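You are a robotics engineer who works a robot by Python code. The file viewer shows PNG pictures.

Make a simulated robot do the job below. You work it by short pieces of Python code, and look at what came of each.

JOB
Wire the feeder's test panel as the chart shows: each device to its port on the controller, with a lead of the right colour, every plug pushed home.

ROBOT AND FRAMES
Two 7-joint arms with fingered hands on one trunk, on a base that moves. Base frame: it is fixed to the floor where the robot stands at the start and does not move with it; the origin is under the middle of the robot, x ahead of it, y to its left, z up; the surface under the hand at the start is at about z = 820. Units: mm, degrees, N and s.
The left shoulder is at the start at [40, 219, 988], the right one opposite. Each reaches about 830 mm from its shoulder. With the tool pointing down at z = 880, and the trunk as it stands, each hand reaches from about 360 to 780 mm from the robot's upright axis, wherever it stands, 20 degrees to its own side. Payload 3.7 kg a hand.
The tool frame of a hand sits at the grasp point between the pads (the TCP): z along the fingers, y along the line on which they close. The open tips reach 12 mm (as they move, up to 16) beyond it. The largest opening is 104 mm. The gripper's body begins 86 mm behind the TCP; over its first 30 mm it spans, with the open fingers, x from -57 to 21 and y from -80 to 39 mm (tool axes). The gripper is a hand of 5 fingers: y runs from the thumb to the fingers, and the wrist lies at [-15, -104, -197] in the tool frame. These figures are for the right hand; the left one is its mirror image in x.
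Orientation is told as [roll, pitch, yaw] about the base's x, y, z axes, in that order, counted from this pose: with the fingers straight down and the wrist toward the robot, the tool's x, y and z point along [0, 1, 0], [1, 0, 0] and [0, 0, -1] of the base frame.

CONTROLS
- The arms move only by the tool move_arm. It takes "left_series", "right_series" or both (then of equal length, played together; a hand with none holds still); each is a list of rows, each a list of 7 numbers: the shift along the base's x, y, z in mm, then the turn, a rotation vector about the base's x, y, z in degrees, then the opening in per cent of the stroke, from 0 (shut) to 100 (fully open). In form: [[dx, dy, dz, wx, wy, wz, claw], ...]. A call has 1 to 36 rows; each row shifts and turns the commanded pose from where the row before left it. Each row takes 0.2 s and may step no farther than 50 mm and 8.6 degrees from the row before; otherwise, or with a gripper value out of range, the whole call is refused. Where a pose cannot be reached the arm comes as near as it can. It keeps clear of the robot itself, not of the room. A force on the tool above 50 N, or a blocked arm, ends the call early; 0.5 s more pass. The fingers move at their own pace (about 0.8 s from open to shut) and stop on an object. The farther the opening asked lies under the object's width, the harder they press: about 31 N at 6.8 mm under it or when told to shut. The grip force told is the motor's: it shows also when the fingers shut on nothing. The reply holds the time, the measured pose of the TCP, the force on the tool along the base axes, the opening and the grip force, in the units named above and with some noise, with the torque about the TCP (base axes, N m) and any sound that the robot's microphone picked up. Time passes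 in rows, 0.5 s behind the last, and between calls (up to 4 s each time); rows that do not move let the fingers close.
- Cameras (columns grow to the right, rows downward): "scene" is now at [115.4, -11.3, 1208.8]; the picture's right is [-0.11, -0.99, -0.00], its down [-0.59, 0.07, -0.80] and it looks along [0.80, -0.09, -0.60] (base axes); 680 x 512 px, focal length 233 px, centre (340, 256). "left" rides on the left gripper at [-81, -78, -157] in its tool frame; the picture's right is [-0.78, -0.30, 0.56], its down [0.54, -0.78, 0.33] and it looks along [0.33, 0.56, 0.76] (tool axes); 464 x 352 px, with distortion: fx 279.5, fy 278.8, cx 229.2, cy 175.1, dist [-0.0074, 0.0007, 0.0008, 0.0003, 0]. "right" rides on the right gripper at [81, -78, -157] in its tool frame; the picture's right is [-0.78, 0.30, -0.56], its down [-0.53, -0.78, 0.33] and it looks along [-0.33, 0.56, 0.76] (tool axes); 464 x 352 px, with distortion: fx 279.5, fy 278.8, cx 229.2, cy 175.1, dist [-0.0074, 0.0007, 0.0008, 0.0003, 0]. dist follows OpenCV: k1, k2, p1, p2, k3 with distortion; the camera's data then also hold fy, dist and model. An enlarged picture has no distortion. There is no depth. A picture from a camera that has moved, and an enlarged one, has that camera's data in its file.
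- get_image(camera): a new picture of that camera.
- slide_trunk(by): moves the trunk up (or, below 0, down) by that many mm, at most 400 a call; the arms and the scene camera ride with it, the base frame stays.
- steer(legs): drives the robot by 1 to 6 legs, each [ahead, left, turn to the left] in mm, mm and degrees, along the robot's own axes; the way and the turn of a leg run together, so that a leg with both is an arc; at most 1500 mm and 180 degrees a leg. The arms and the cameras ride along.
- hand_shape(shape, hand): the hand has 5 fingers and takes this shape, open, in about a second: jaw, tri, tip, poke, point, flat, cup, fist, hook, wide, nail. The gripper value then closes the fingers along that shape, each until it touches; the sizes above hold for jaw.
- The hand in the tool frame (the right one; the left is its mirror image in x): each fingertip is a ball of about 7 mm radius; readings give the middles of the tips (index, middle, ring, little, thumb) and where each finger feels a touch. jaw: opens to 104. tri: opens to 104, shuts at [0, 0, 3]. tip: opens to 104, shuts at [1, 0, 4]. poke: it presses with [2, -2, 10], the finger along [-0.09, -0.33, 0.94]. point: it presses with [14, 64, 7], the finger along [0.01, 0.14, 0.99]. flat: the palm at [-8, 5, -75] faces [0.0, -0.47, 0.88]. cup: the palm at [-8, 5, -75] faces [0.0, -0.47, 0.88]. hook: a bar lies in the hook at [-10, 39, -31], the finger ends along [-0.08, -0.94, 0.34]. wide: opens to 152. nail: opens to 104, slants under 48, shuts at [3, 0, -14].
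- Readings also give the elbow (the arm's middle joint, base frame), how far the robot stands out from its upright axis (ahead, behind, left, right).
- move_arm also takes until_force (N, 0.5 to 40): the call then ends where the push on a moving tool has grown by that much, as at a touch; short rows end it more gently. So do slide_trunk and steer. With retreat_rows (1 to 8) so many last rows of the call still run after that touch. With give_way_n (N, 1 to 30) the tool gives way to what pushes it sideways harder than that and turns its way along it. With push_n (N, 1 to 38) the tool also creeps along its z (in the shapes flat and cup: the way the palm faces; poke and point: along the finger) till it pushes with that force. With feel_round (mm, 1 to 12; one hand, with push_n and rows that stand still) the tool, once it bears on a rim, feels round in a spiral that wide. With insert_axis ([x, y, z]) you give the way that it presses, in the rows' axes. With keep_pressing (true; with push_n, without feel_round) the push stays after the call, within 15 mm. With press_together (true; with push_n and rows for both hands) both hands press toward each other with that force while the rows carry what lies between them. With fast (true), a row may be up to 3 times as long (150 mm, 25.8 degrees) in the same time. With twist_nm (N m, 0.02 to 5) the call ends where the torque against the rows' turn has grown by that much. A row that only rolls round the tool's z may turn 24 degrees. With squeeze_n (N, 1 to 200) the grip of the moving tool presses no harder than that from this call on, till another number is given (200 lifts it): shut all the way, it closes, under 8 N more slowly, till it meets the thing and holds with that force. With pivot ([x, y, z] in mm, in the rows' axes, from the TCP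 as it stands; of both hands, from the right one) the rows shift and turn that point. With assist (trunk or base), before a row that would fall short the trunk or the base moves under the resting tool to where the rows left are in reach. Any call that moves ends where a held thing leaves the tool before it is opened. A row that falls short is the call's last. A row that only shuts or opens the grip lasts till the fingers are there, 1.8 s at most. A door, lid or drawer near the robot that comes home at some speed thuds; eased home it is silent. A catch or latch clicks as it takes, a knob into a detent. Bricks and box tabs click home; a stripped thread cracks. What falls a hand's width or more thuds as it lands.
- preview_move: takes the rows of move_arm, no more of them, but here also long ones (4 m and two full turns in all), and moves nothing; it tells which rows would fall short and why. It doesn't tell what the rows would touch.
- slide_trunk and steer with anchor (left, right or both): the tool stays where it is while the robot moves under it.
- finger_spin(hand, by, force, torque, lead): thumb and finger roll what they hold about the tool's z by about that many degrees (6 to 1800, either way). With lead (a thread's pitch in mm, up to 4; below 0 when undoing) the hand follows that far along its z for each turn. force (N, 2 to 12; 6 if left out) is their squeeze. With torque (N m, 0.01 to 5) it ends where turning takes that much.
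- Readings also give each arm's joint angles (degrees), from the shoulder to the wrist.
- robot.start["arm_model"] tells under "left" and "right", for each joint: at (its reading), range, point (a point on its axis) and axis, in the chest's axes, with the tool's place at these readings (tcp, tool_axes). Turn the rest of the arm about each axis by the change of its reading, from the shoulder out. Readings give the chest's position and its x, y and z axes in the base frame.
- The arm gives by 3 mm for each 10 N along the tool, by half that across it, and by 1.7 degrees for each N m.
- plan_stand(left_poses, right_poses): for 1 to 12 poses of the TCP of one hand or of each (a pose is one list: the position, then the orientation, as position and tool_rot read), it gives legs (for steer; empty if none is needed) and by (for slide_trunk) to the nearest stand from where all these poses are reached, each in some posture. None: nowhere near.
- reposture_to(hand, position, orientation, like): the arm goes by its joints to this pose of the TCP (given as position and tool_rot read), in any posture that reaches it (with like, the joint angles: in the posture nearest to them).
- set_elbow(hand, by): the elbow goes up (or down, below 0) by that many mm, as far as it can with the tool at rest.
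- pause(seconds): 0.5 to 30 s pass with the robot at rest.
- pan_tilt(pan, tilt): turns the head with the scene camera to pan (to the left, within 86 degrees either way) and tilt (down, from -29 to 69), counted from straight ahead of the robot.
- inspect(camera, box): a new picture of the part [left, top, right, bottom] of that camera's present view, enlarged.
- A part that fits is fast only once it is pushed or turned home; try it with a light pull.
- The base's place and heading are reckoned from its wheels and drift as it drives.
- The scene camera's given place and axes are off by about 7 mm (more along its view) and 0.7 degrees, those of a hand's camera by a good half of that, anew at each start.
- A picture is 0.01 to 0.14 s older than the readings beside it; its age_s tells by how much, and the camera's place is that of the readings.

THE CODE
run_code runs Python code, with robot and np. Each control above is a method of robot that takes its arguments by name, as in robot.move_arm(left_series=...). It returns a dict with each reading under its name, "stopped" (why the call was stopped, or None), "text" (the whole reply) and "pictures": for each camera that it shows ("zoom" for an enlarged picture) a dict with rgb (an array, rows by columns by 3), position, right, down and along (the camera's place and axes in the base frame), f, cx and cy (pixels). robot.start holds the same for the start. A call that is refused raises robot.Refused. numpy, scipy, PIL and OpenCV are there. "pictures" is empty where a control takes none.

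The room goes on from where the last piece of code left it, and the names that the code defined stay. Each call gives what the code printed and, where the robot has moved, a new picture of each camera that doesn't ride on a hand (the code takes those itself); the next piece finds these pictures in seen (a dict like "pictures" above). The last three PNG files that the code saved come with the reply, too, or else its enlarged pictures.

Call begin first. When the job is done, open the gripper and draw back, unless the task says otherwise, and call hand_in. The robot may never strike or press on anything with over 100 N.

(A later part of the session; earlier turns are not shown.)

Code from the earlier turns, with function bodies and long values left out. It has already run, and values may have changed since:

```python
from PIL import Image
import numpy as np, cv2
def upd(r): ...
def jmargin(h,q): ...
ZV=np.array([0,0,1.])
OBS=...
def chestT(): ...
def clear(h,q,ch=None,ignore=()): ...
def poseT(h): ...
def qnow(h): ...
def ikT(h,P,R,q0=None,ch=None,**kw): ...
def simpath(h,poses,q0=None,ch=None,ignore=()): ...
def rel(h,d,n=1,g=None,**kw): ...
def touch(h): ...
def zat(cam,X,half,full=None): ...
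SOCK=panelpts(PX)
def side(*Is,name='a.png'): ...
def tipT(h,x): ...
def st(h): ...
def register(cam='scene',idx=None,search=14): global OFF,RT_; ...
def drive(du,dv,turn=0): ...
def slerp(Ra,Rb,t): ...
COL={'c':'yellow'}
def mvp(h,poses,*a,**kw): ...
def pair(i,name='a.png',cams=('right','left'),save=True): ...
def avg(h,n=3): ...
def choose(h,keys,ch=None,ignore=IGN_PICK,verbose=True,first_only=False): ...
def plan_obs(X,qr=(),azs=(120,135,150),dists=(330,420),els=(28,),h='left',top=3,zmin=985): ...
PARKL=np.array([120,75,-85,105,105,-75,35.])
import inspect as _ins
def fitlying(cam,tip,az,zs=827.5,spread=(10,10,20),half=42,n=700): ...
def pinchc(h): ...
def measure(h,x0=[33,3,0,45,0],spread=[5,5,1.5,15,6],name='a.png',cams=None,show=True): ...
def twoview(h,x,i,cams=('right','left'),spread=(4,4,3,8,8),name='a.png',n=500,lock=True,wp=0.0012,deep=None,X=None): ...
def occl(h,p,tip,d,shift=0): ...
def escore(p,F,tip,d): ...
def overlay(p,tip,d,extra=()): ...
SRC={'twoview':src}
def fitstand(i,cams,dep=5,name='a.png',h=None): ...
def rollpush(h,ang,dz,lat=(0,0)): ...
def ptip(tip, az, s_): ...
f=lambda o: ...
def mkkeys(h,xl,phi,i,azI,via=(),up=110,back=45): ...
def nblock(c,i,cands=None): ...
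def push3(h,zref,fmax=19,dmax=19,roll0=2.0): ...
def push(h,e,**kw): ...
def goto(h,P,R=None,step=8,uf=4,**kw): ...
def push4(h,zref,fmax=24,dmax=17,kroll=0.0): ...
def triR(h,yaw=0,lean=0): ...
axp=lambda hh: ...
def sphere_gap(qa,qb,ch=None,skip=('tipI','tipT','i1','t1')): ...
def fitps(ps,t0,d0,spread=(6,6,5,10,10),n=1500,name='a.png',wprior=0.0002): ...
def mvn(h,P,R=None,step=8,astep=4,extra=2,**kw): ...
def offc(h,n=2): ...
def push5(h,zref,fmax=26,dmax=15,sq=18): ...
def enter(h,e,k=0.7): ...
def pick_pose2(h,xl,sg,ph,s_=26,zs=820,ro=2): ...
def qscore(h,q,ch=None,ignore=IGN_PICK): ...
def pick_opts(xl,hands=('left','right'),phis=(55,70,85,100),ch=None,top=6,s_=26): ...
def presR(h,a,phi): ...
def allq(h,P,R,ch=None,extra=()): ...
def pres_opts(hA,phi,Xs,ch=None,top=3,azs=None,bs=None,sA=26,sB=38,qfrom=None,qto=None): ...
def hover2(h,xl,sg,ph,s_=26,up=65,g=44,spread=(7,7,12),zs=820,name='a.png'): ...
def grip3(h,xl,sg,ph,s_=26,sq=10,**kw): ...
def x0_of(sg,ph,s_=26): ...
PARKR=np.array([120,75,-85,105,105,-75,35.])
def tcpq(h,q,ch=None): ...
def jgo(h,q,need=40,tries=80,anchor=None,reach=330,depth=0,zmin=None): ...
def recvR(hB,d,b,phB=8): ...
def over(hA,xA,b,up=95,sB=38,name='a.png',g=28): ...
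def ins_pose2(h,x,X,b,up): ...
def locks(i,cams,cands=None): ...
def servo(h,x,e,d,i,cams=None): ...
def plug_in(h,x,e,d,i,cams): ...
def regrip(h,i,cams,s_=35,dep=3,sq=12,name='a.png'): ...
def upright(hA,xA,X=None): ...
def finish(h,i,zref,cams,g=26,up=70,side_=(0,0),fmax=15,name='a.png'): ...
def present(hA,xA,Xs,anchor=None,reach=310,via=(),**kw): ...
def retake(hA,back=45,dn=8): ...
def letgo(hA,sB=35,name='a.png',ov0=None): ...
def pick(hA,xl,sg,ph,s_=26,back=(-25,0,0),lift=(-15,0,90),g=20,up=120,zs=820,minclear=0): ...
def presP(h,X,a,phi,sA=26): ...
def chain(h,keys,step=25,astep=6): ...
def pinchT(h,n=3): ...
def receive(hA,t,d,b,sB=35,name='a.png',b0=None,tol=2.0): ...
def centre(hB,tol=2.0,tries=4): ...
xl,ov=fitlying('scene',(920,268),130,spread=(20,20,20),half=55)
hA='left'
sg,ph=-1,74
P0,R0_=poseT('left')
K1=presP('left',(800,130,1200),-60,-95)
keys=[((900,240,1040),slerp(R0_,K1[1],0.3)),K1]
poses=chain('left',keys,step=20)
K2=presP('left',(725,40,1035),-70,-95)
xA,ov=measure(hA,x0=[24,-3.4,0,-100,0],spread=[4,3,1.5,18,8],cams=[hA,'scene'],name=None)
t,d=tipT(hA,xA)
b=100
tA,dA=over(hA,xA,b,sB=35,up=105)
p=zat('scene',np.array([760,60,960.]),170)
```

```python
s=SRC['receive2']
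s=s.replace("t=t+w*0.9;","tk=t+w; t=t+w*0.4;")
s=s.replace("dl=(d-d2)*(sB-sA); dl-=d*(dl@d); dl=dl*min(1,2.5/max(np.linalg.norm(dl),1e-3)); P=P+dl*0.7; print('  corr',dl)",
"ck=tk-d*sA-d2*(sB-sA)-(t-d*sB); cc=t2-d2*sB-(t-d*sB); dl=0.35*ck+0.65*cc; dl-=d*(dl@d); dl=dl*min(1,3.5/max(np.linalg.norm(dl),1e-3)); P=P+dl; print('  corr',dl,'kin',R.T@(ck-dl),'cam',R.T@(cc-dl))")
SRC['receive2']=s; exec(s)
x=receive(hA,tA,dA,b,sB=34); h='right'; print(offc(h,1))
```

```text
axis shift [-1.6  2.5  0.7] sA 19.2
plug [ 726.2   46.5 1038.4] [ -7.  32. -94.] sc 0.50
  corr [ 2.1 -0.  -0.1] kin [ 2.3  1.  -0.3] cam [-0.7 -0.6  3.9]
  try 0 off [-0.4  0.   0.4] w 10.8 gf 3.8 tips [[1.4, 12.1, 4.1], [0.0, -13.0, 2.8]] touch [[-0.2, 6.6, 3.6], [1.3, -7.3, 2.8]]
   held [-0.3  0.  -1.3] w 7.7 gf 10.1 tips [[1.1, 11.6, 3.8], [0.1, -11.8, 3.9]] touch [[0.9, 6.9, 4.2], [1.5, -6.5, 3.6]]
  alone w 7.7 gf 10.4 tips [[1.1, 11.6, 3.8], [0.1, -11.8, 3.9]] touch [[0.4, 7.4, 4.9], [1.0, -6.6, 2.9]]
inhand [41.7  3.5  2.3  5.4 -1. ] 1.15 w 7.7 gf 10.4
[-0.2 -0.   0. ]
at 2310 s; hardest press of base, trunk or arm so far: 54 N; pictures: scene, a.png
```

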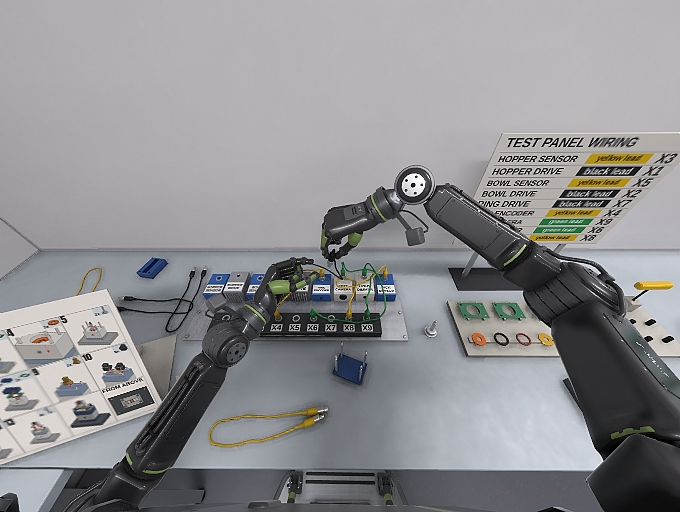

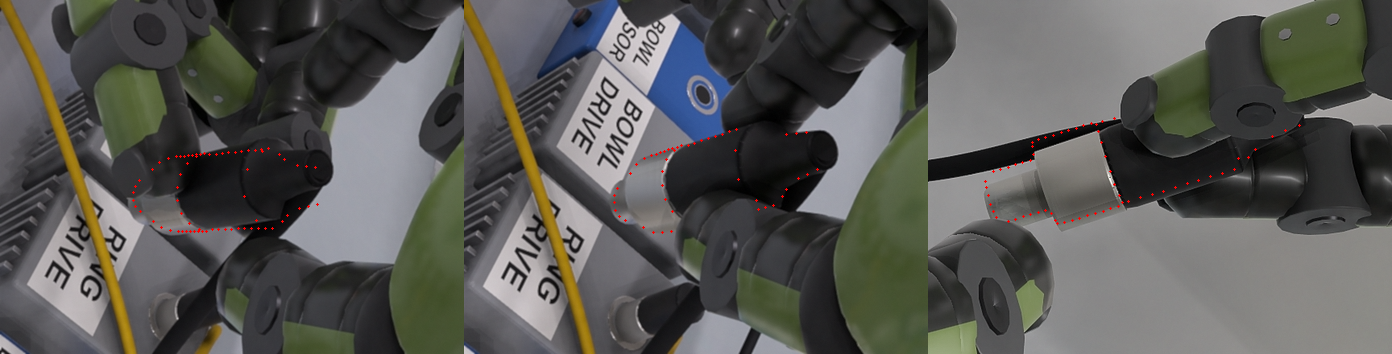

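```python
i=6; cams=('right','left','scene')
for b_ in (20,35,50,65,80):
    Pi,Ri=ins_pose2(h,x,SOCK[i],b_,-10); qi,e_=ikT(h,Pi,Ri,qnow(h)); print(b_,np.round(qi).astype(int),round(e_,1),round(jmargin(h,qi)),clear(h,qi,ignore=['ctrl']))
Pi,Ri=ins_pose2(h,x,SOCK[i],45,14); qi,e_=ikT(h,Pi,Ri,qnow(h))
Pl,Rl=poseT('left'); rel('left',-Rl[:,2]*50+ZV*10,n=3)
ob=plan_obs(SOCK[i],[qi,qnow(h)],azs=(110,122,135),dists=(380,450),els=(27,),h='left',top=3)
```

```text
20 [ 53  17 -77 105  20 -84  59] 0.0 31 (20.9, 'i1', 'plug5')
35 [ 55  21 -78 106  28 -72  46] 0.0 38 (13.7, 'i1', 'plug5')
50 [ 58  25 -80 105  38 -61  30] 0.0 39 (7.9, 'i1', 'plug5')
65 [ 61  27 -81 101  52 -53   9] 0.0 43 (5.5, 'i1', 'plug5')
80 [ 61  27 -80  96  69 -51 -16] 0.2 48 (4.8, 't1', 'plug7')
182 (135, 380, 27, 60, 8) [604.1 191.2 943.9] [ 41  81 -72 127 116 -13 -75] ((81.6, 'tipI', 'plug3'), 104) 999
182 (135, 380, 27, 60, 8) [604.1 191.2 943.9] [ 41  81 -72 127 116 -13 -75] ((81.6, 'tipI', 'plug3'), 104) 999
179 (135, 450, 27, 0, 8) [534.1 233.3 942.5] [ -9  94 -47 124  45  32  44] ((76.8, 'neck', 'sign'), 173) 999
at 2311 s; hardest press of base, trunk or arm so far: 54 N; pictures: scene
```

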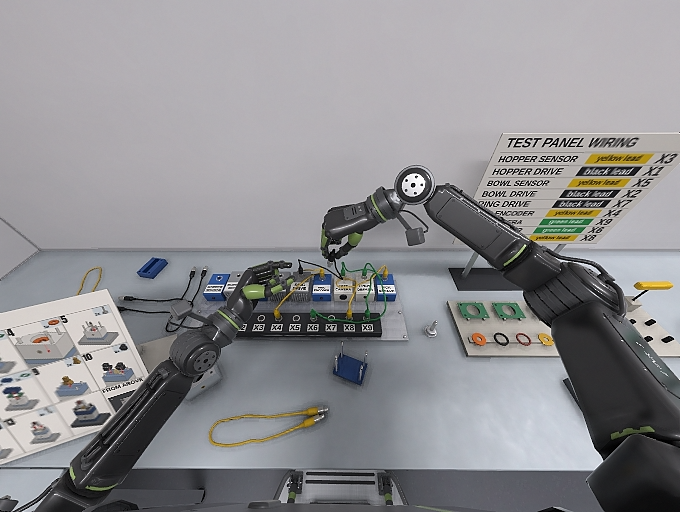

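```python
jgo('left',ob[0][8])
SHIFT={}; locks(i,('left','scene'))
mvn(h,Pi+[12,0,70],Ri,step=20,astep=6,extra=0); mvn(h,Pi+[12,0,8],Ri,step=12,extra=0); mvn(h,Pi+[2,0,0],Ri,step=6); locks(i,('right',))
x,e,d,o=twoview(h,x,i,cams=cams); print(offc(h,1)); pair(i,name='b.png',cams=cams)
```

```text
via [ 23  71 -18 124  68 -24  13] [61.  17.1]
left T [603.2 189.6 944.3] F [0.  0.  0.4] w 23.7 gf 0.1 q [ 40  82 -71 128 114 -13 -72] clr (82.1, 'tipI', 'plug3') []
  lock left 0.59 [-0.8 -1.9  1.5]
  lock scene 0.47 [-0.   0.1 -0. ]
  lock right 0.31 [-0.3 -0.1 -0.2]
[('right', 0.32, [-0.3, -0.1, -0.2]), ('left', 0.66, [-0.6, -1.1, 0.6]), ('scene', 0.16, [-0.0, 0.1, -0.0])] 
  tip-sock [-2.5 -0.  16.8] tilt [-1.4  0.4] sc 0.40 x [37.8 -0.8 -0.3  6.7 -2.2]
[ 0.1  0.  -1.1]
at 2323 s; hardest press of base, trunk or arm so far: 54 N; pictures: scene, a.png, b.png
```

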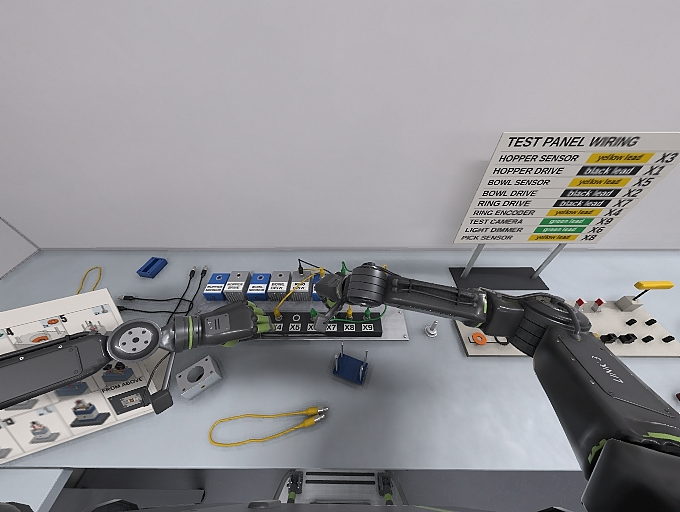

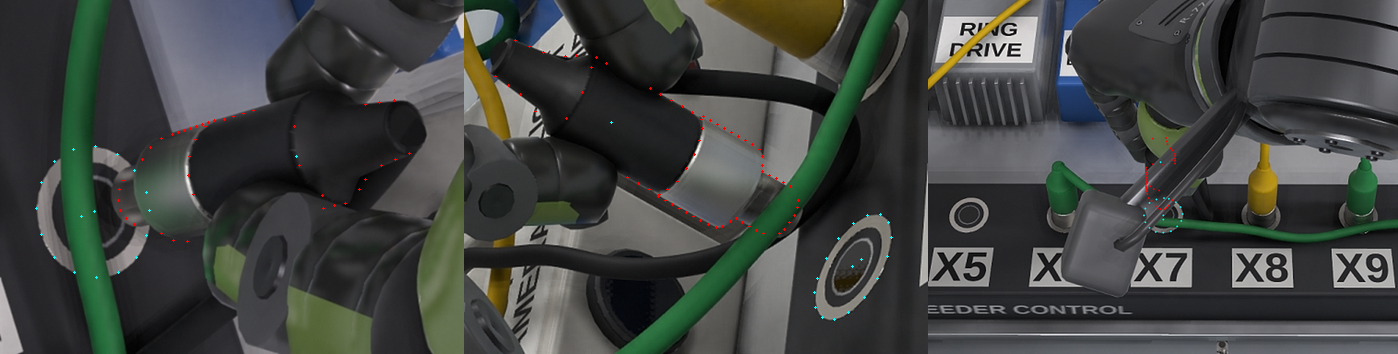

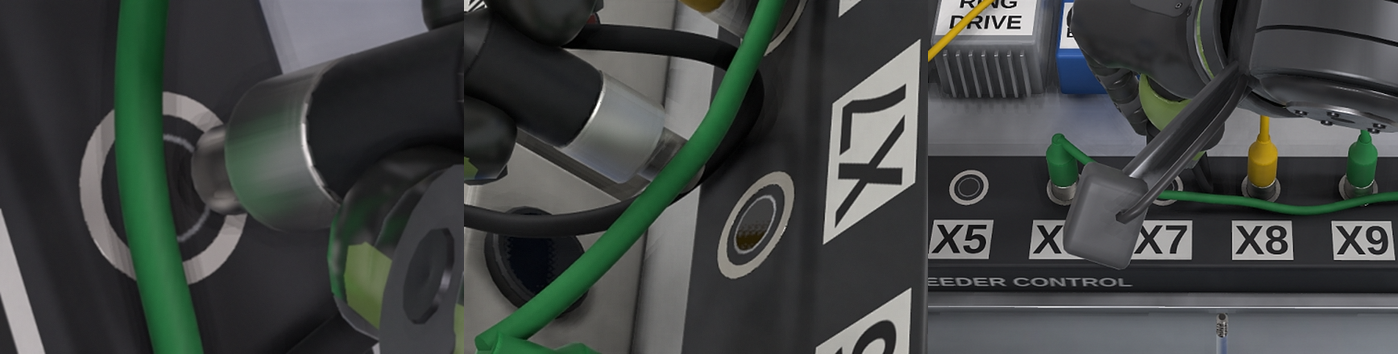

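```python
x,e,d=servo(h,x,e,d,i,cams); pair(i,name='b.png',cams=cams); print(e)
```

```text
[('right', 0.23, [0.4, -0.5, 0.3]), ('left', 0.46, [-0.6, -1.1, 0.6]), ('scene', 0.13, [-0.0, 0.1, -0.0])] 
  tip-sock [-2.6 -0.9  3.2] tilt [-2.9  0.7] sc 0.39 x [38.6 -0.5 -0.6  8.7 -3.1]
[('right', 0.21, [-0.8, -0.5, -0.5]), ('left', 0.47, [-0.7, -1.1, 0.6]), ('scene', 0.13, [-0.0, 0.1, -0.0])] 
  tip-sock [1.  0.7 2.4] tilt [-2.1  1.1] sc 0.39 x [37.1  0.5 -0.2  8.9 -2.9]
[('right', 0.19, [-0.2, -0.7, -0.1]), ('left', 0.5, [-0.6, -1.1, 0.6]), ('scene', 0.09, [-0.0, 0.1, -0.0])] 
  tip-sock [ 0.7 -0.4  3.7] tilt [ 0.3 -0.6] sc 0.40 x [37.8 -0.1 -0.   7.2 -2.6]
[ 0.7 -0.4  3.7]
at 2325 s; hardest press of base, trunk or arm so far: 54 N; pictures: scene, a.png, b.png
```

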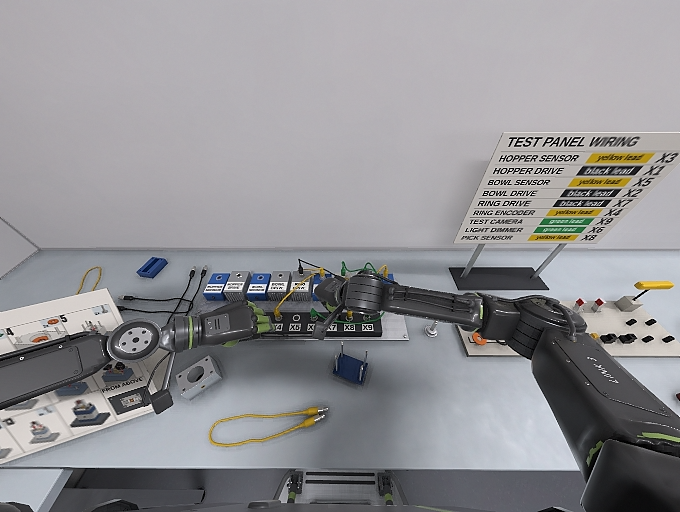

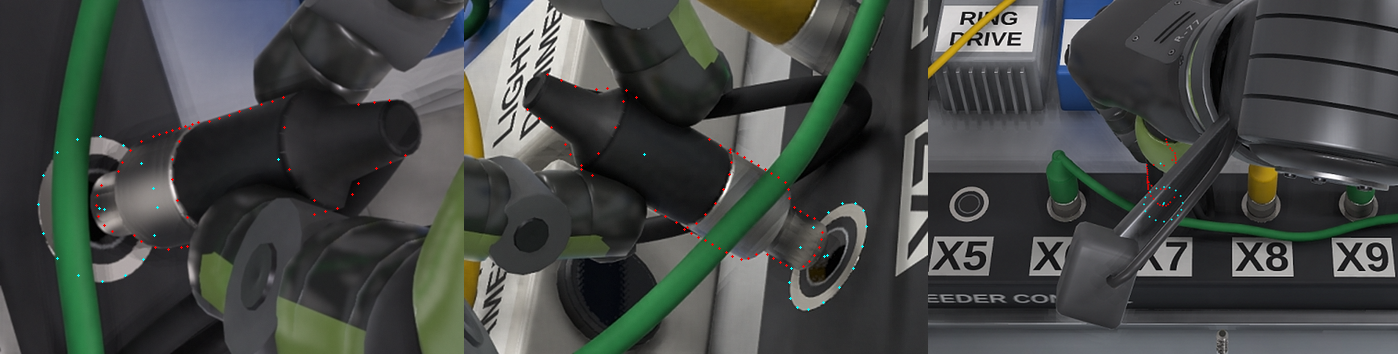

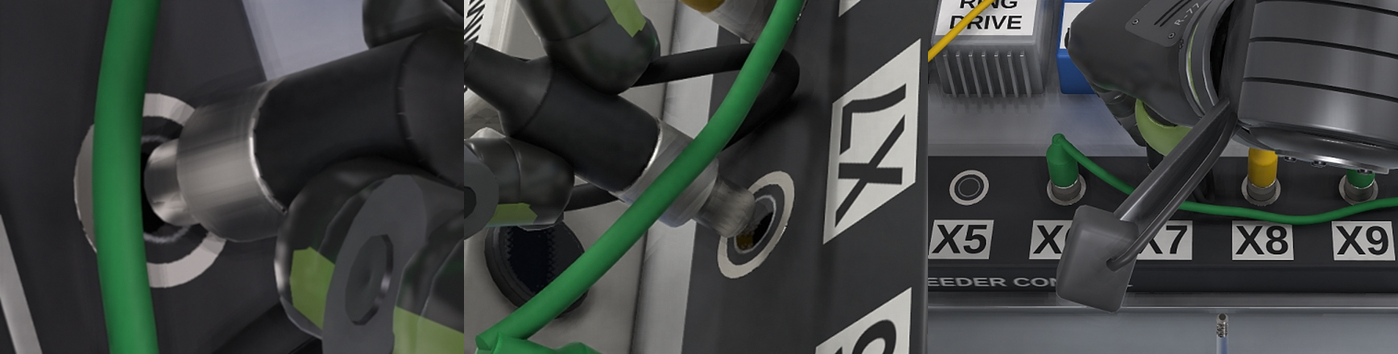

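```python
zref,dep=enter(h,e); snap=push5(h,zref) if dep>1.5 else False
pair(i,name='b.png',cams=cams)
if snap: print(finish(h,i,zref,cams,up=90,g=24))
```

```text
enter depth 2.8 [] w 7.8 [ 0.4  0.1 -0.4]
  push 3.1 F [0.2 1.3 2.6] [] w 8.3 13.1 x 0.8 0.1 tx [0.0, 0.3] 
  push 3.3 F [-0.1 -0.1  4.9] [] w 8.4 13.0 x 0.8 0.1 tx [0.0, -0.1] 
  push 4.9 F [-0.2 -0.2  4. ] [] w 8.4 13.1 x 0.8 0.1 tx [-0.3, -0.2] 
  push 6.4 F [-1.   0.3  5.9] [] w 8.7 12.8 x 0.8 0.2 tx [1.0, 0.4] 
  push 6.8 F [-1.1 -0.4  7. ] [] w 8.8 13.0 x 0.8 -0.4 tx [0.3, 0.5] 
  push 6.7 F [0.8 0.5 9.5] [] w 8.9 13.0 x 0.8 -0.9 tx [0.5, 0.5] 
  push 8.9 F [-0.4 -0.1 10.9] [] w 9.2 13.0 x 0.8 -0.9 tx [-0.2, -0.4] 
  push 8.8 F [-0.6 -0.1 12. ] [] w 9.3 12.5 x 0.8 -0.9 tx [0.1, 0.0] 
  push 11.1 F [-0.8  0.2  9.3] ['heard: snap'] w 9.3 12.7 x 0.8 -0.9 tx [0.6, 0.1] 
  seat 13.3 [-0.5 -2.2 15.1] []
  sounds [] [] []
standing [-0.3  0.6  9.7 -1.3 -0.7] 0.51
[-0.3  0.6  9.7 -1.3 -0.7]
at 2344 s; hardest press of base, trunk or arm so far: 54 N; pictures: scene, b.png, a.png
```

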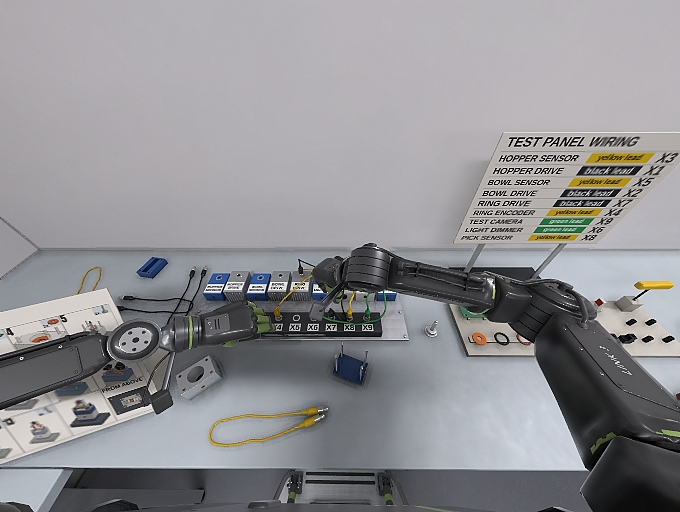

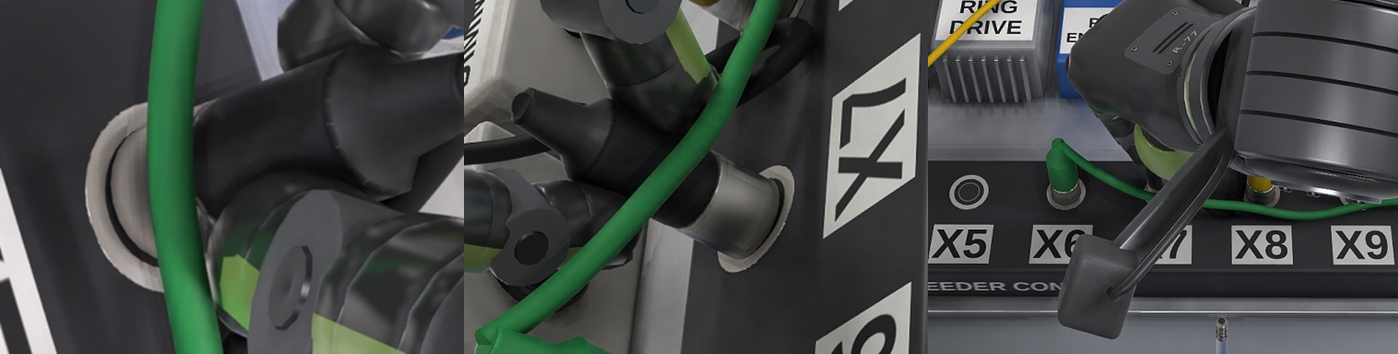

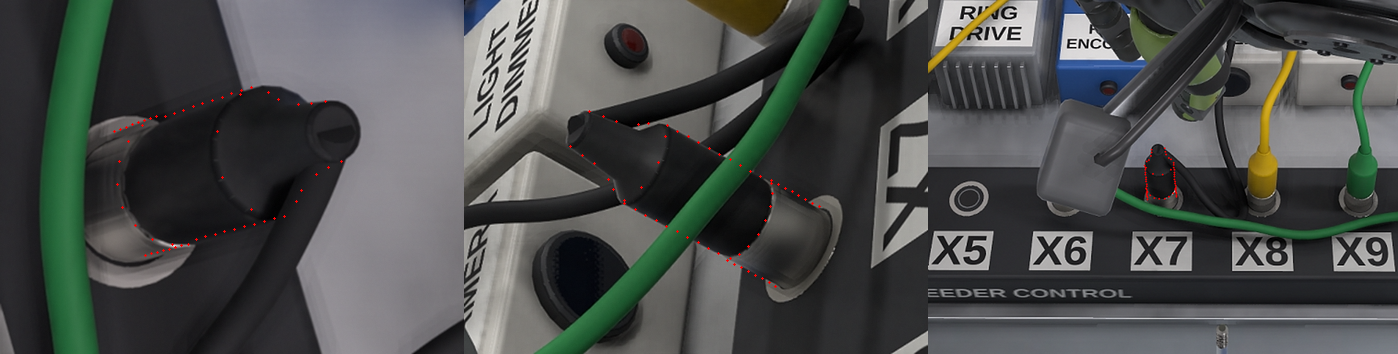

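```python
rel('right',[0,0,70],n=3); jgo('right',PARKR); jgo('left',PARKL)
COL['c']='yellow'
p=zat('scene',np.array([790,150,860.]),260); Image.fromarray(p['rgb']).save('b.png')
xa,ov=fitlying('scene',(479,42),-95,spread=(12,12,25),half=60); xb,ov2=fitlying('scene',(466,50),-60,spread=(12,12,25),half=60); side(ov,ov2,name='a.png')
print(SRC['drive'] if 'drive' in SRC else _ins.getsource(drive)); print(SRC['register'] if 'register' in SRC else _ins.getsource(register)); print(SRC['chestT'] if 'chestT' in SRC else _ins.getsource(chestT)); print(chestT())
```

```text
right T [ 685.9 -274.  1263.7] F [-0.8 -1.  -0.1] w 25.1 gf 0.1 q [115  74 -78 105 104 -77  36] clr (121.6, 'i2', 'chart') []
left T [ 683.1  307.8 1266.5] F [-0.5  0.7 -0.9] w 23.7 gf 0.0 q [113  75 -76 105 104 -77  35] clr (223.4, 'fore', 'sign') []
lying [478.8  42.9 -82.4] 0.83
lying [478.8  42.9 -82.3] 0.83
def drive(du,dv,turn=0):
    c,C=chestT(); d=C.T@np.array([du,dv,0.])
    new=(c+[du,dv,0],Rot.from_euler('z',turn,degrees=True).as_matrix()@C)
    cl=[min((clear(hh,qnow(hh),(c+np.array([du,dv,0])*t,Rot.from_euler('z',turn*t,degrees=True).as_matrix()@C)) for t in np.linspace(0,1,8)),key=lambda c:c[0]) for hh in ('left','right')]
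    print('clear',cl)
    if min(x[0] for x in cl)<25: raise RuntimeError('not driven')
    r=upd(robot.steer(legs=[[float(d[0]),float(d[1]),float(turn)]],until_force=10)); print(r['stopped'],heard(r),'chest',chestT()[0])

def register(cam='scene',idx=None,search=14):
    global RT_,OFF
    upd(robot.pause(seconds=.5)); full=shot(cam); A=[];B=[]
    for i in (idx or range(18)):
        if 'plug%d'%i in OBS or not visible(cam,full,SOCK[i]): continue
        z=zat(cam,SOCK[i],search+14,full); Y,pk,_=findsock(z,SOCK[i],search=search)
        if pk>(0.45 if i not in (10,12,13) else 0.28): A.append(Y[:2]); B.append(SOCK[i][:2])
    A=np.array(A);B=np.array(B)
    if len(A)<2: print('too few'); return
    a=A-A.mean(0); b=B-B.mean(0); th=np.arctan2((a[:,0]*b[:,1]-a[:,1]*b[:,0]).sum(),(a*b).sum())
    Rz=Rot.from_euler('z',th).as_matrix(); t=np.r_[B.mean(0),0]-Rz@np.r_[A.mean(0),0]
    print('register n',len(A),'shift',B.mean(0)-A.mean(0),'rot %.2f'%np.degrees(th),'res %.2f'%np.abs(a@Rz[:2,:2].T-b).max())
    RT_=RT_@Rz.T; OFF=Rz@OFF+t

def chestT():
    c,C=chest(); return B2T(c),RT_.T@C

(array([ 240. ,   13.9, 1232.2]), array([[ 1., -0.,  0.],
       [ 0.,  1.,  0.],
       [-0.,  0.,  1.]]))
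at 2352 s; hardest press of base, trunk or arm so far: 54 N; pictures: scene, b.png, a.png
```

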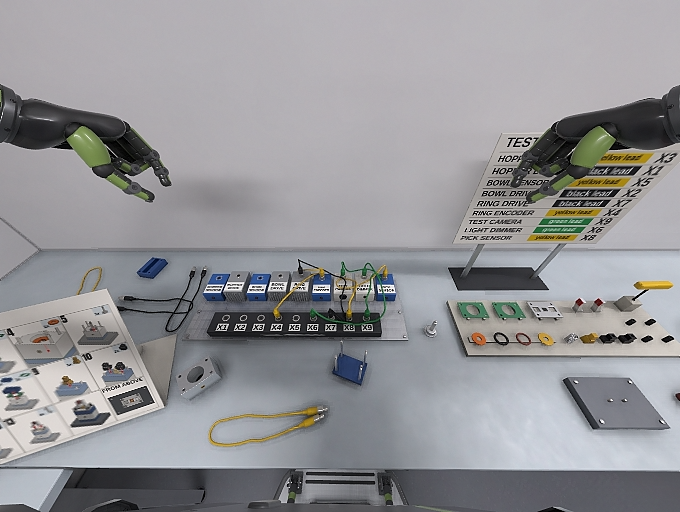

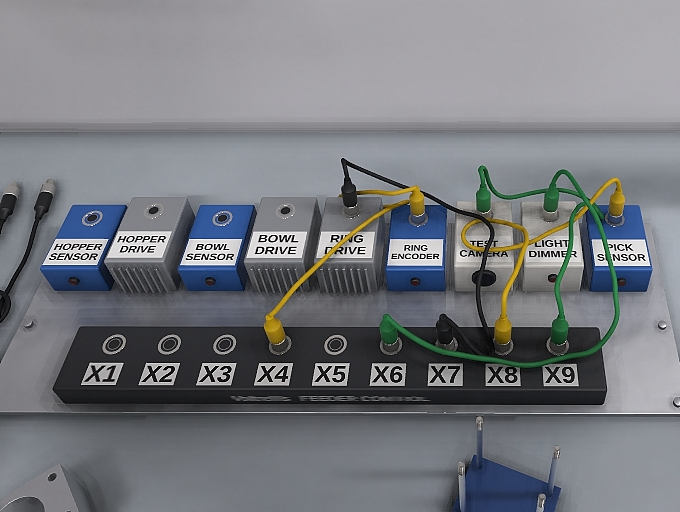

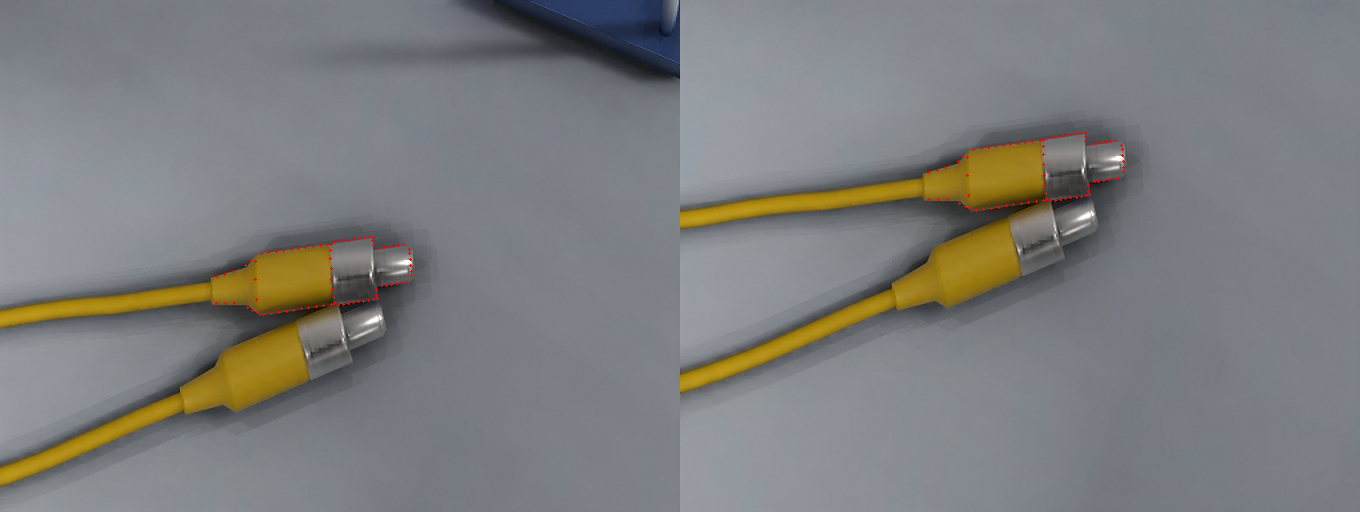

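```python
xa=np.array([478.8,42.9,-82.4])
for c_ in ((240,14),(200,150),(150,150),(150,220),(110,150)):
    for z_ in (1232,1300):
        ch=(np.array([*c_,z_],float),np.eye(3)); print(c_,z_); pick_opts(xa,hands=('right','left'),phis=(90,100),ch=ch,top=2)
print(OBS['side'],OBS['sign'],OBS['signbase'],OBS['alu'],OBS['fixbase'])
```

```text
(240, 14) 1232
108 ('right', 1, 100) [  59    8  -94   94   95  -83 -106] 31 (28.9, 'neck', 'post0')
105 ('left', -1, 90) [ 59  26 -94 107  94 -83 -92] 32 (21.1, 'palm2', 'post0')
(240, 14) 1300
113 ('left', -1, 100) [  46   30  -88  102   85  -78 -108] 37 (34.4, 'palm2', 'post0')
110 ('right', -1, 90) [ -9   4 -62 112 -33 -81  51] 27 (43.9, 'c2', 'post0')
(200, 150) 1232
109 ('right', 1, 90) [  66   24  -99  101   98  -88 -111] 27 (42.0, 't3', 'post0')
107 ('right', 1, 100) [  61   30  -93  103   98  -86 -120] 29 (28.9, 'neck', 'post0')
(200, 150) 1300
111 ('right', 1, 90) [  57   22  -98   91   90  -87 -117] 28 (42.0, 't3', 'post0')
110 ('left', -1, 100) [  50    4  -88   77   88  -78 -108] 27 (34.4, 'palm2', 'post0')
(150, 150) 1232
110 ('left', -1, 100) [  60    4  -87   75   97  -83 -108] 27 (34.4, 'palm2', 'post0')
107 ('right', 1, 90) [  68   21  -98   90  101  -91 -119] 24 (42.0, 't3', 'post0')
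(150, 150) 1300
111 ('right', -1, 100) [ 15  27 -67 116 -11 -87  58] 28 (45.7, 'i2', 'table')
109 ('right', 1, 90) [  59   18  -97   80   93  -89 -125] 26 (42.0, 't3', 'post0')
(150, 220) 1232
106 ('right', 1, 90) [  68   32  -98   95   99  -92 -124] 23 (42.0, 't3', 'post0')
103 ('right', 1, 100) [  64   38  -92   96  100  -91 -134] 24 (28.9, 'neck', 'post0')
(150, 220) 1300
109 ('right', 1, 90) [  59   29  -97   86   92  -89 -130] 26 (42.0, 't3', 'post0')
106 ('right', -1, 100) [ 13  41 -64 121  -6 -79  60] 23 (45.7, 'i2', 'table')
(110, 150) 1232
107 ('left', -1, 100) [  62    1  -85   64   99  -86 -115] 24 (34.4, 'palm2', 'post0')
106 ('right', -1, 100) [  3  11 -40 121 -16 -92  27] 23 (45.7, 'i2', 'table')
(110, 150) 1300
113 ('right', -1, 90) [ 20  32 -65 113   1 -74  62] 31 (43.9, 'c2', 'post0')
113 ('right', -1, 100) [  7  19 -50 111 -13 -82  42] 33 (45.7, 'i2', 'table')
(array([-216.5,  868.5,  800. ]), array([583.5, 325.5,  20. ]), array([[1., 0., 0.],
       [0., 1., 0.],
       [0., 0., 1.]])) (array([480.6, 646. , 951. ]), array([  7., 218., 156.]), array([[ 0.8, -0.3,  0.5],
       [ 0.3,  0.9,  0.2],
       [-0.5,  0. ,  0.9]])) (array([495.6, 651.5, 822. ]), array([ 98., 214.,   3.]), array([[ 0.9, -0.3,  0. ],
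       [ 0.3,  0.9,  0. ],
       [ 0. ,  0. ,  1. ]])) (array([535., 350., 839.]), array([45., 45., 19.]), array([[1., 0., 0.],
       [0., 1., 0.],
       [0., 0., 1.]])) (array([566., -11., 829.]), array([24., 38.,  9.]), array([[ 0.9,  0.4,  0. ],
       [-0.4,  0.9, -0. ],
       [-0. ,  0. ,  1. ]]))
at 2352 s; hardest press of base, trunk or arm so far: 54 N; pictures: none, as the robot has not moved
```

```python
r=upd(robot.slide_trunk(by=70)); print(r['stopped'],chestT()[0]); register()
xl,ov=fitlying('scene',(479,43),-82,spread=(4,4,5),half=60)
hA='right'; sg,ph=-1,92
P,R=pick_pose2(hA,xl,sg,ph,26); P75,_=pick_pose2(hA,xl,sg,ph,78)
q=choose(hA,[(P+ZV*130,R),(P75,R),(P,R)])
```

```text
None [ 240.    13.8 1232.5]
register n 8 shift [-0.2  0. ] rot 0.02 res 0.16
lying [478.7  42.8 -82.4] 0.84
choose 78 [  83   -5 -103  133   51 -110  128] -> [  73   -7 -125  121   33  -98  132] jm,j6,cl,dj (5, 98, 105, 9)
choose 75 [  96   -9 -108  133   58  -99  136] -> [  83  -14 -131  121   40  -90  143] jm,j6,cl,dj (2, 90, 123, 9)
at 2353 s; hardest press of base, trunk or arm so far: 54 N; pictures: scene, 4077_zoom.png, 4078_zoom.png, 4080_zoom.png
```

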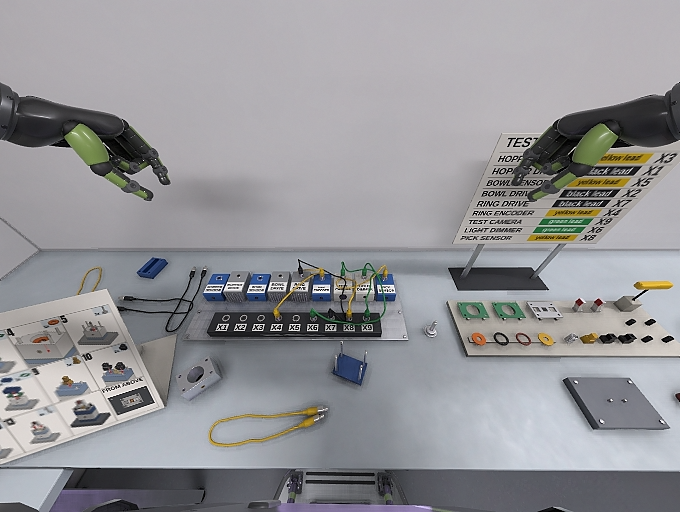

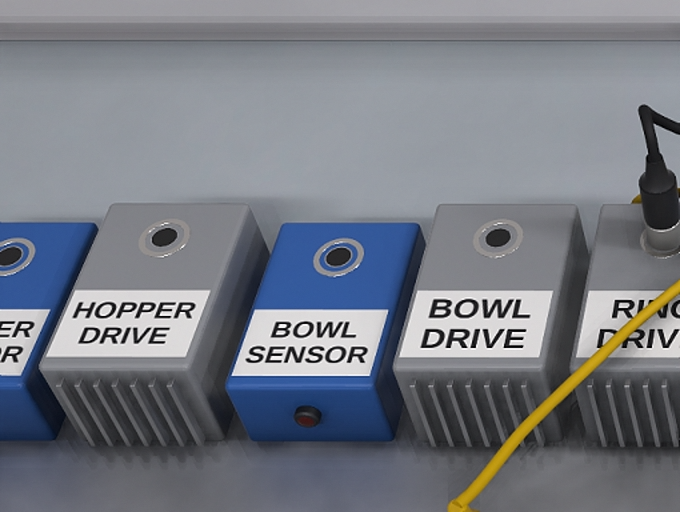

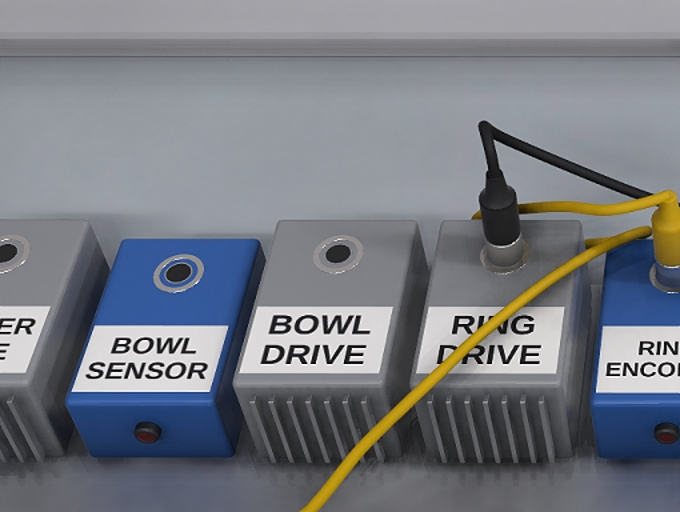

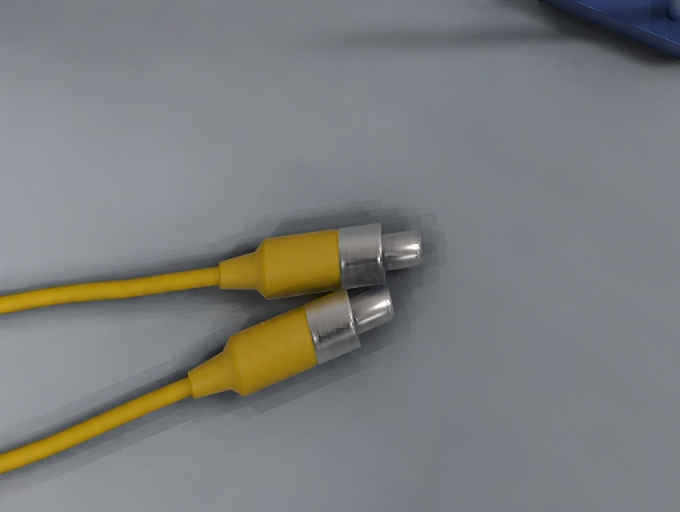

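```python
for c_ in ((130,14),(100,14),(100,100),(70,100)):
    ch=(np.array([*c_,1232],float),np.eye(3)); print(c_); choose(hA,[(P+ZV*130,R),(P75,R),(P,R)],ch=ch)
```

```text
(130, 14)
choose 89 [ 80   8 -96 121  44 -99 103] -> [  69    7 -111  110   28  -87  107] jm,j6,cl,dj (16, 87, 122, 9)
choose 87 [  98    4 -110  121   54  -85  116] -> [  84   -1 -125  110   37  -78  122] jm,j6,cl,dj (14, 78, 136, 8)
(100, 14)
choose 94 [  88    9 -101  117   49  -90  103] -> [  75    6 -115  106   33  -80  108] jm,j6,cl,dj (20, 80, 134, 9)
choose 86 [  70   10  -87  117   37 -103   90] -> [  60   10 -100  106   23  -88   93] jm,j6,cl,dj (12, 88, 124, 9)
(100, 100)
choose 89 [  87   26 -102  129   45  -88   99] -> [  74   22 -115  117   26  -79  104] jm,j6,cl,dj (15, 79, 136, 9)
choose 89 [  69   27  -85  129   37 -100   86] -> [ 58  27 -98 117  19 -85  89] jm,j6,cl,dj (15, 85, 128, 10)
(70, 100)
choose 94 [  88   26 -102  123   46  -84   95] -> [  75   23 -114  112   28  -74  100] jm,j6,cl,dj (21, 74, 140, 9)
choose 94 [ 70  27 -84 123  38 -95  82] -> [ 59  26 -96 112  21 -81  86] jm,j6,cl,dj (20, 81, 137, 9)
at 2353 s; hardest press of base, trunk or arm so far: 54 N; pictures: none, as the robot has not moved
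```

```python
def quiet_png():
    Image.fromarray(np.zeros((8,8,3),np.uint8)).save('z.png')
drive(-140,20); register()
xl,ov=fitlying('scene',(479,43),-82,spread=(4,4,5),half=60)
P,R=pick_pose2(hA,xl,sg,ph,26); P75,_=pick_pose2(hA,xl,sg,ph,78)
q=choose(hA,[(P+ZV*140,R),(P75,R),(P,R)]); jgo(hA,q)
xl,ov=hover2(hA,xl,sg,ph,spread=(4,4,5))
```

```text
clear [(220.4, 'c3', 'sign'), (123.0, 'i2', 'chart')]
None [] chest [  97.4   36.2 1231.6]
register n 8 shift [ 1.7 -1.5] rot -0.08 res 0.14
lying [478.9  43.  -82.3] 0.75
choose 97 [  89   13 -101  120   50  -90  103] -> [  76    9 -116  109   31  -80  108] jm,j6,cl,dj (24, 80, 134, 9)
choose 89 [ 106    7 -116  120   58  -74  114] -> [  89    1 -130  109   39  -69  123] jm,j6,cl,dj (16, 69, 142, 8)
right T [475.5  68.1 974.4] F [-0.5  0.1  0.4] w 25.1 gf 0.0 q [  89   13 -102  120   49  -90  103] clr (77.7, 'tipI', 'post0') []
lying [477.8  43.5 -85.4] 0.69
at 2362 s; hardest press of base, trunk or arm so far: 54 N; pictures: scene, a.png
```

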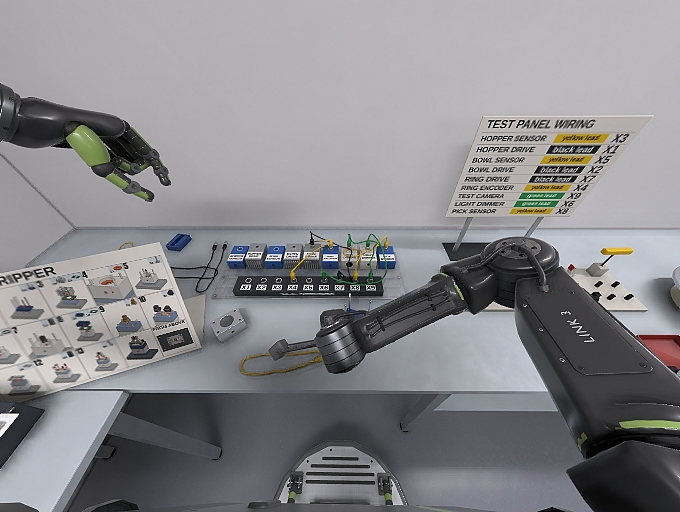

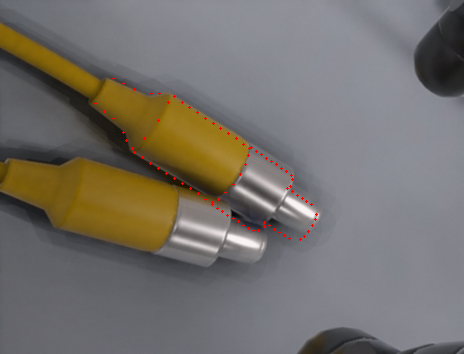

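```python
xl=np.array([478.5,43.4,-83.0])
P,R=pick_pose2(hA,xl,sg,ph,26); P75,_=pick_pose2(hA,xl,sg,ph,78)
mvn(hA,P75+ZV*30,R,step=15,g=21); mvn(hA,P75+ZV*8,R,step=8)
r=rel(hA,[0,0,-12],n=6,until_force=2); print(poseT(hA)[0]-P75,touch(hA))
rel(hA,[0,0,2.0],n=1); z0=poseT(hA)[0][2]
dl=(P-P75)*[1,1,0]; r=rel(hA,dl,n=10,until_force=4); print(r['stopped'],poseT(hA)[0]-P)
r=rel(hA,[0,0,55],n=4); 
xl,ov=hover2(hA,xl,sg,ph,spread=(5,5,6))
```

```text
[ 0.3 -0.8  0.2] None
None [-0.1 -0.6  2.4]
lying [478.9  42.5 -84.1] 0.77
at 2372 s; hardest press of base, trunk or arm so far: 54 N; pictures: scene, a.png
```

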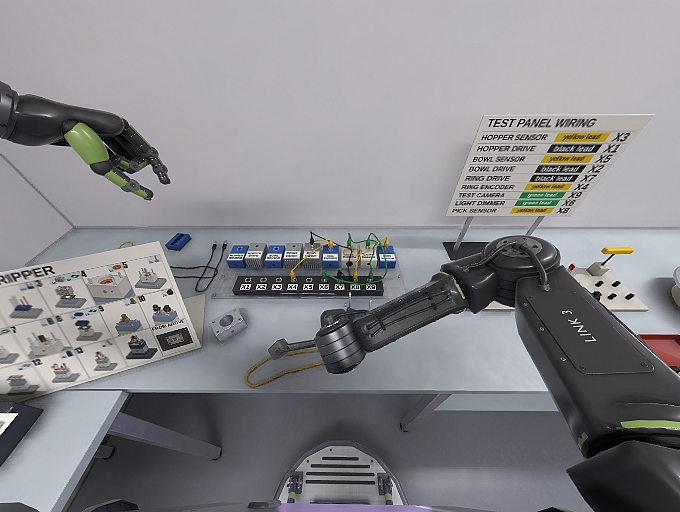

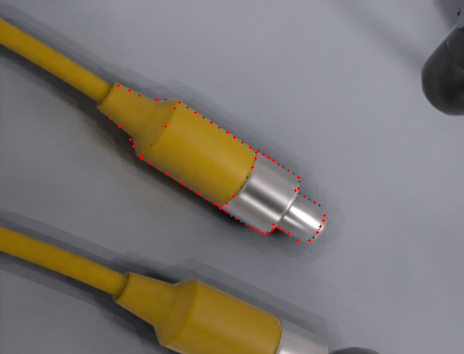

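```python
w=grip3(hA,xl,sg,ph,s_=27,sq=12,g=20)
if w>4:
    rel(hA,[0,20,80],n=6); print(avg(hA,1),offc(hA,1))
    xA,ov2=measure(hA,x0=x0_of(sg,ph,27),cams=[hA,'scene'])
P0,R0_=poseT(hA)
for X_,a_ in (((520,180,1290),70),((560,180,1290),70),((560,180,1290),55),((600,200,1290),60)):
    K1=presP(hA,X_,a_,-92); keys=[((500,130,1080),slerp(R0_,K1[1],0.45)),K1]; s_=simpath(hA,chain(hA,keys,step=20)); print(X_,a_,s_,sphere_gap(qnow('left'),s_['q']))
```

```text
down err [-0.6 -0.   0.6] None True F [-1.   0.5  0.9]
  shut w 9.9 9.5 F [ 1.5 -0.9  8.5] z 831.8 [[2.0, 10.6, 6.7], None, None, None, [-0.3, -5.0, 3.1]]
  lifted w 8.8 gf 12.2 tips [[0.6, 13.6, 3.6], [0.6, -11.1, 2.9]] touch [[0.7, 7.4, 3.7], [0.1, -6.2, 3.1]]
w 8.8 gf 12.1 tips [[0.6, 13.6, 3.6], [0.4, -10.4, 2.9]] touch [[1.1, 8.9, 3.5], [0.6, -6.5, 2.9]] [ 1.2 -0.   0.6]
inhand [ 27.8  -5.4   2.3 -89.6  -0.9] 0.71 w 8.8 gf 11.8
(520, 180, 1290) 70 {'err': np.float64(0.0), 'jm': 12, 'dj': 3, 'clear': (70.3, 'c3', 'post0'), 'q': array([ 77.,  11., -67., 128.,   4., -82., 158.])} (147, 't2', 'tipT')
(560, 180, 1290) 70 {'err': np.float64(0.0), 'jm': 14, 'dj': 3, 'clear': (70.3, 'c3', 'post0'), 'q': array([ 76.,  13., -66., 121.,   5., -73., 156.])} (138, 'i2', 'tipT')
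(560, 180, 1290) 55 {'err': np.float64(0.0), 'jm': 10, 'dj': 3, 'clear': (71.1, 'c3', 'post0'), 'q': array([ 82.,   4., -72., 119.,  -2., -95., 162.])} (132, 'i2', 'tipT')
(600, 200, 1290) 60 {'err': np.float64(0.0), 'jm': 12, 'dj': 3, 'clear': (70.9, 'c3', 'post0'), 'q': array([ 80.,   5., -70., 111.,  -1., -80., 160.])} (107, 'i2', 'tipT')
at 2384 s; hardest press of base, trunk or arm so far: 54 N; pictures: scene, a.png
```

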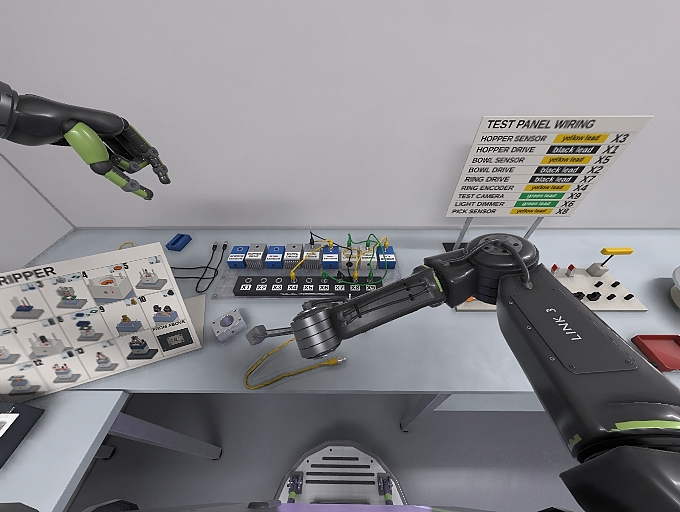

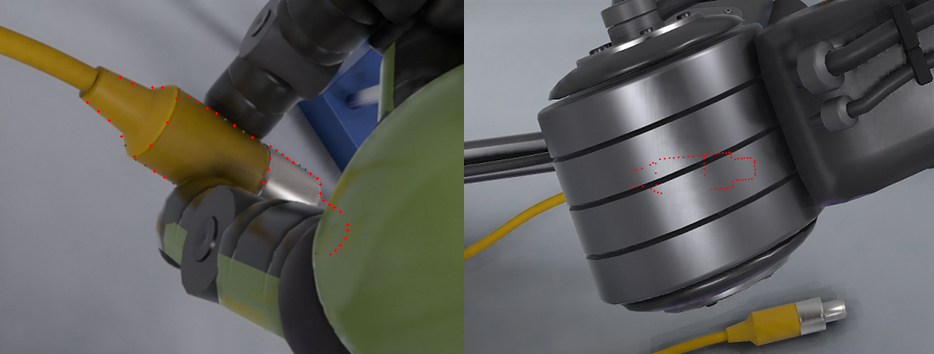

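```python
K1=presP(hA,(560,170,1290),70,-92)
mvp(hA,chain(hA,[((510,130,1100),slerp(R0_,K1[1],0.6))],step=20),extra=1)
r=upd(robot.set_elbow(hand=hA,by=-200)); st(hA)
poses=chain(hA,[K1],step=16); mvp(hA,poses,extra=3); print(avg(hA,1),offc(hA,1))
p=zat('scene',np.array([570,220,1050.]),300); Image.fromarray(p['rgb']).save('b.png')
```

```text
sim err 0.0 jm 12 dj 4 (69.4, 'c3', 'post0') [ 74  27 -86 132  16 -73 137]
right T [ 512.2  128.2 1101.3] F [ 0.  -1.  -0.4] w 9.0 gf 11.8 q [ 75  27 -85 132  17 -73 137] clr (167.1, 'c3', 'post0') []
right T [ 512.7  128.2 1100.9] F [-0.2 -0.  -0.5] w 9.0 gf 12.0 q [ 29   4 -43 131   7 -85  84] clr (94.2, 'fore', 'table') []
sim err 0.0 jm 5 dj 2 (94.6, 'fore', 'table') [ 40 -18 -33 122  -4 -74 101]
right T [ 558.1  167.3 1314.8] F [ 0.4  0.4 -0.3] w 6.4 gf 11.6 q [ 60   4 -50 123   2 -75 134] clr (183.7, 'fore', 'post2') []
w 7.2 gf 11.8 tips [[1.0, 10.1, 3.4], [0.3, -12.8, 2.6]] touch [[1.3, 7.0, 3.9], [-0.5, -7.3, 3.3]] [0.2 0.  1.4]
at 2398 s; hardest press of base, trunk or arm so far: 54 N; pictures: scene, b.png
```

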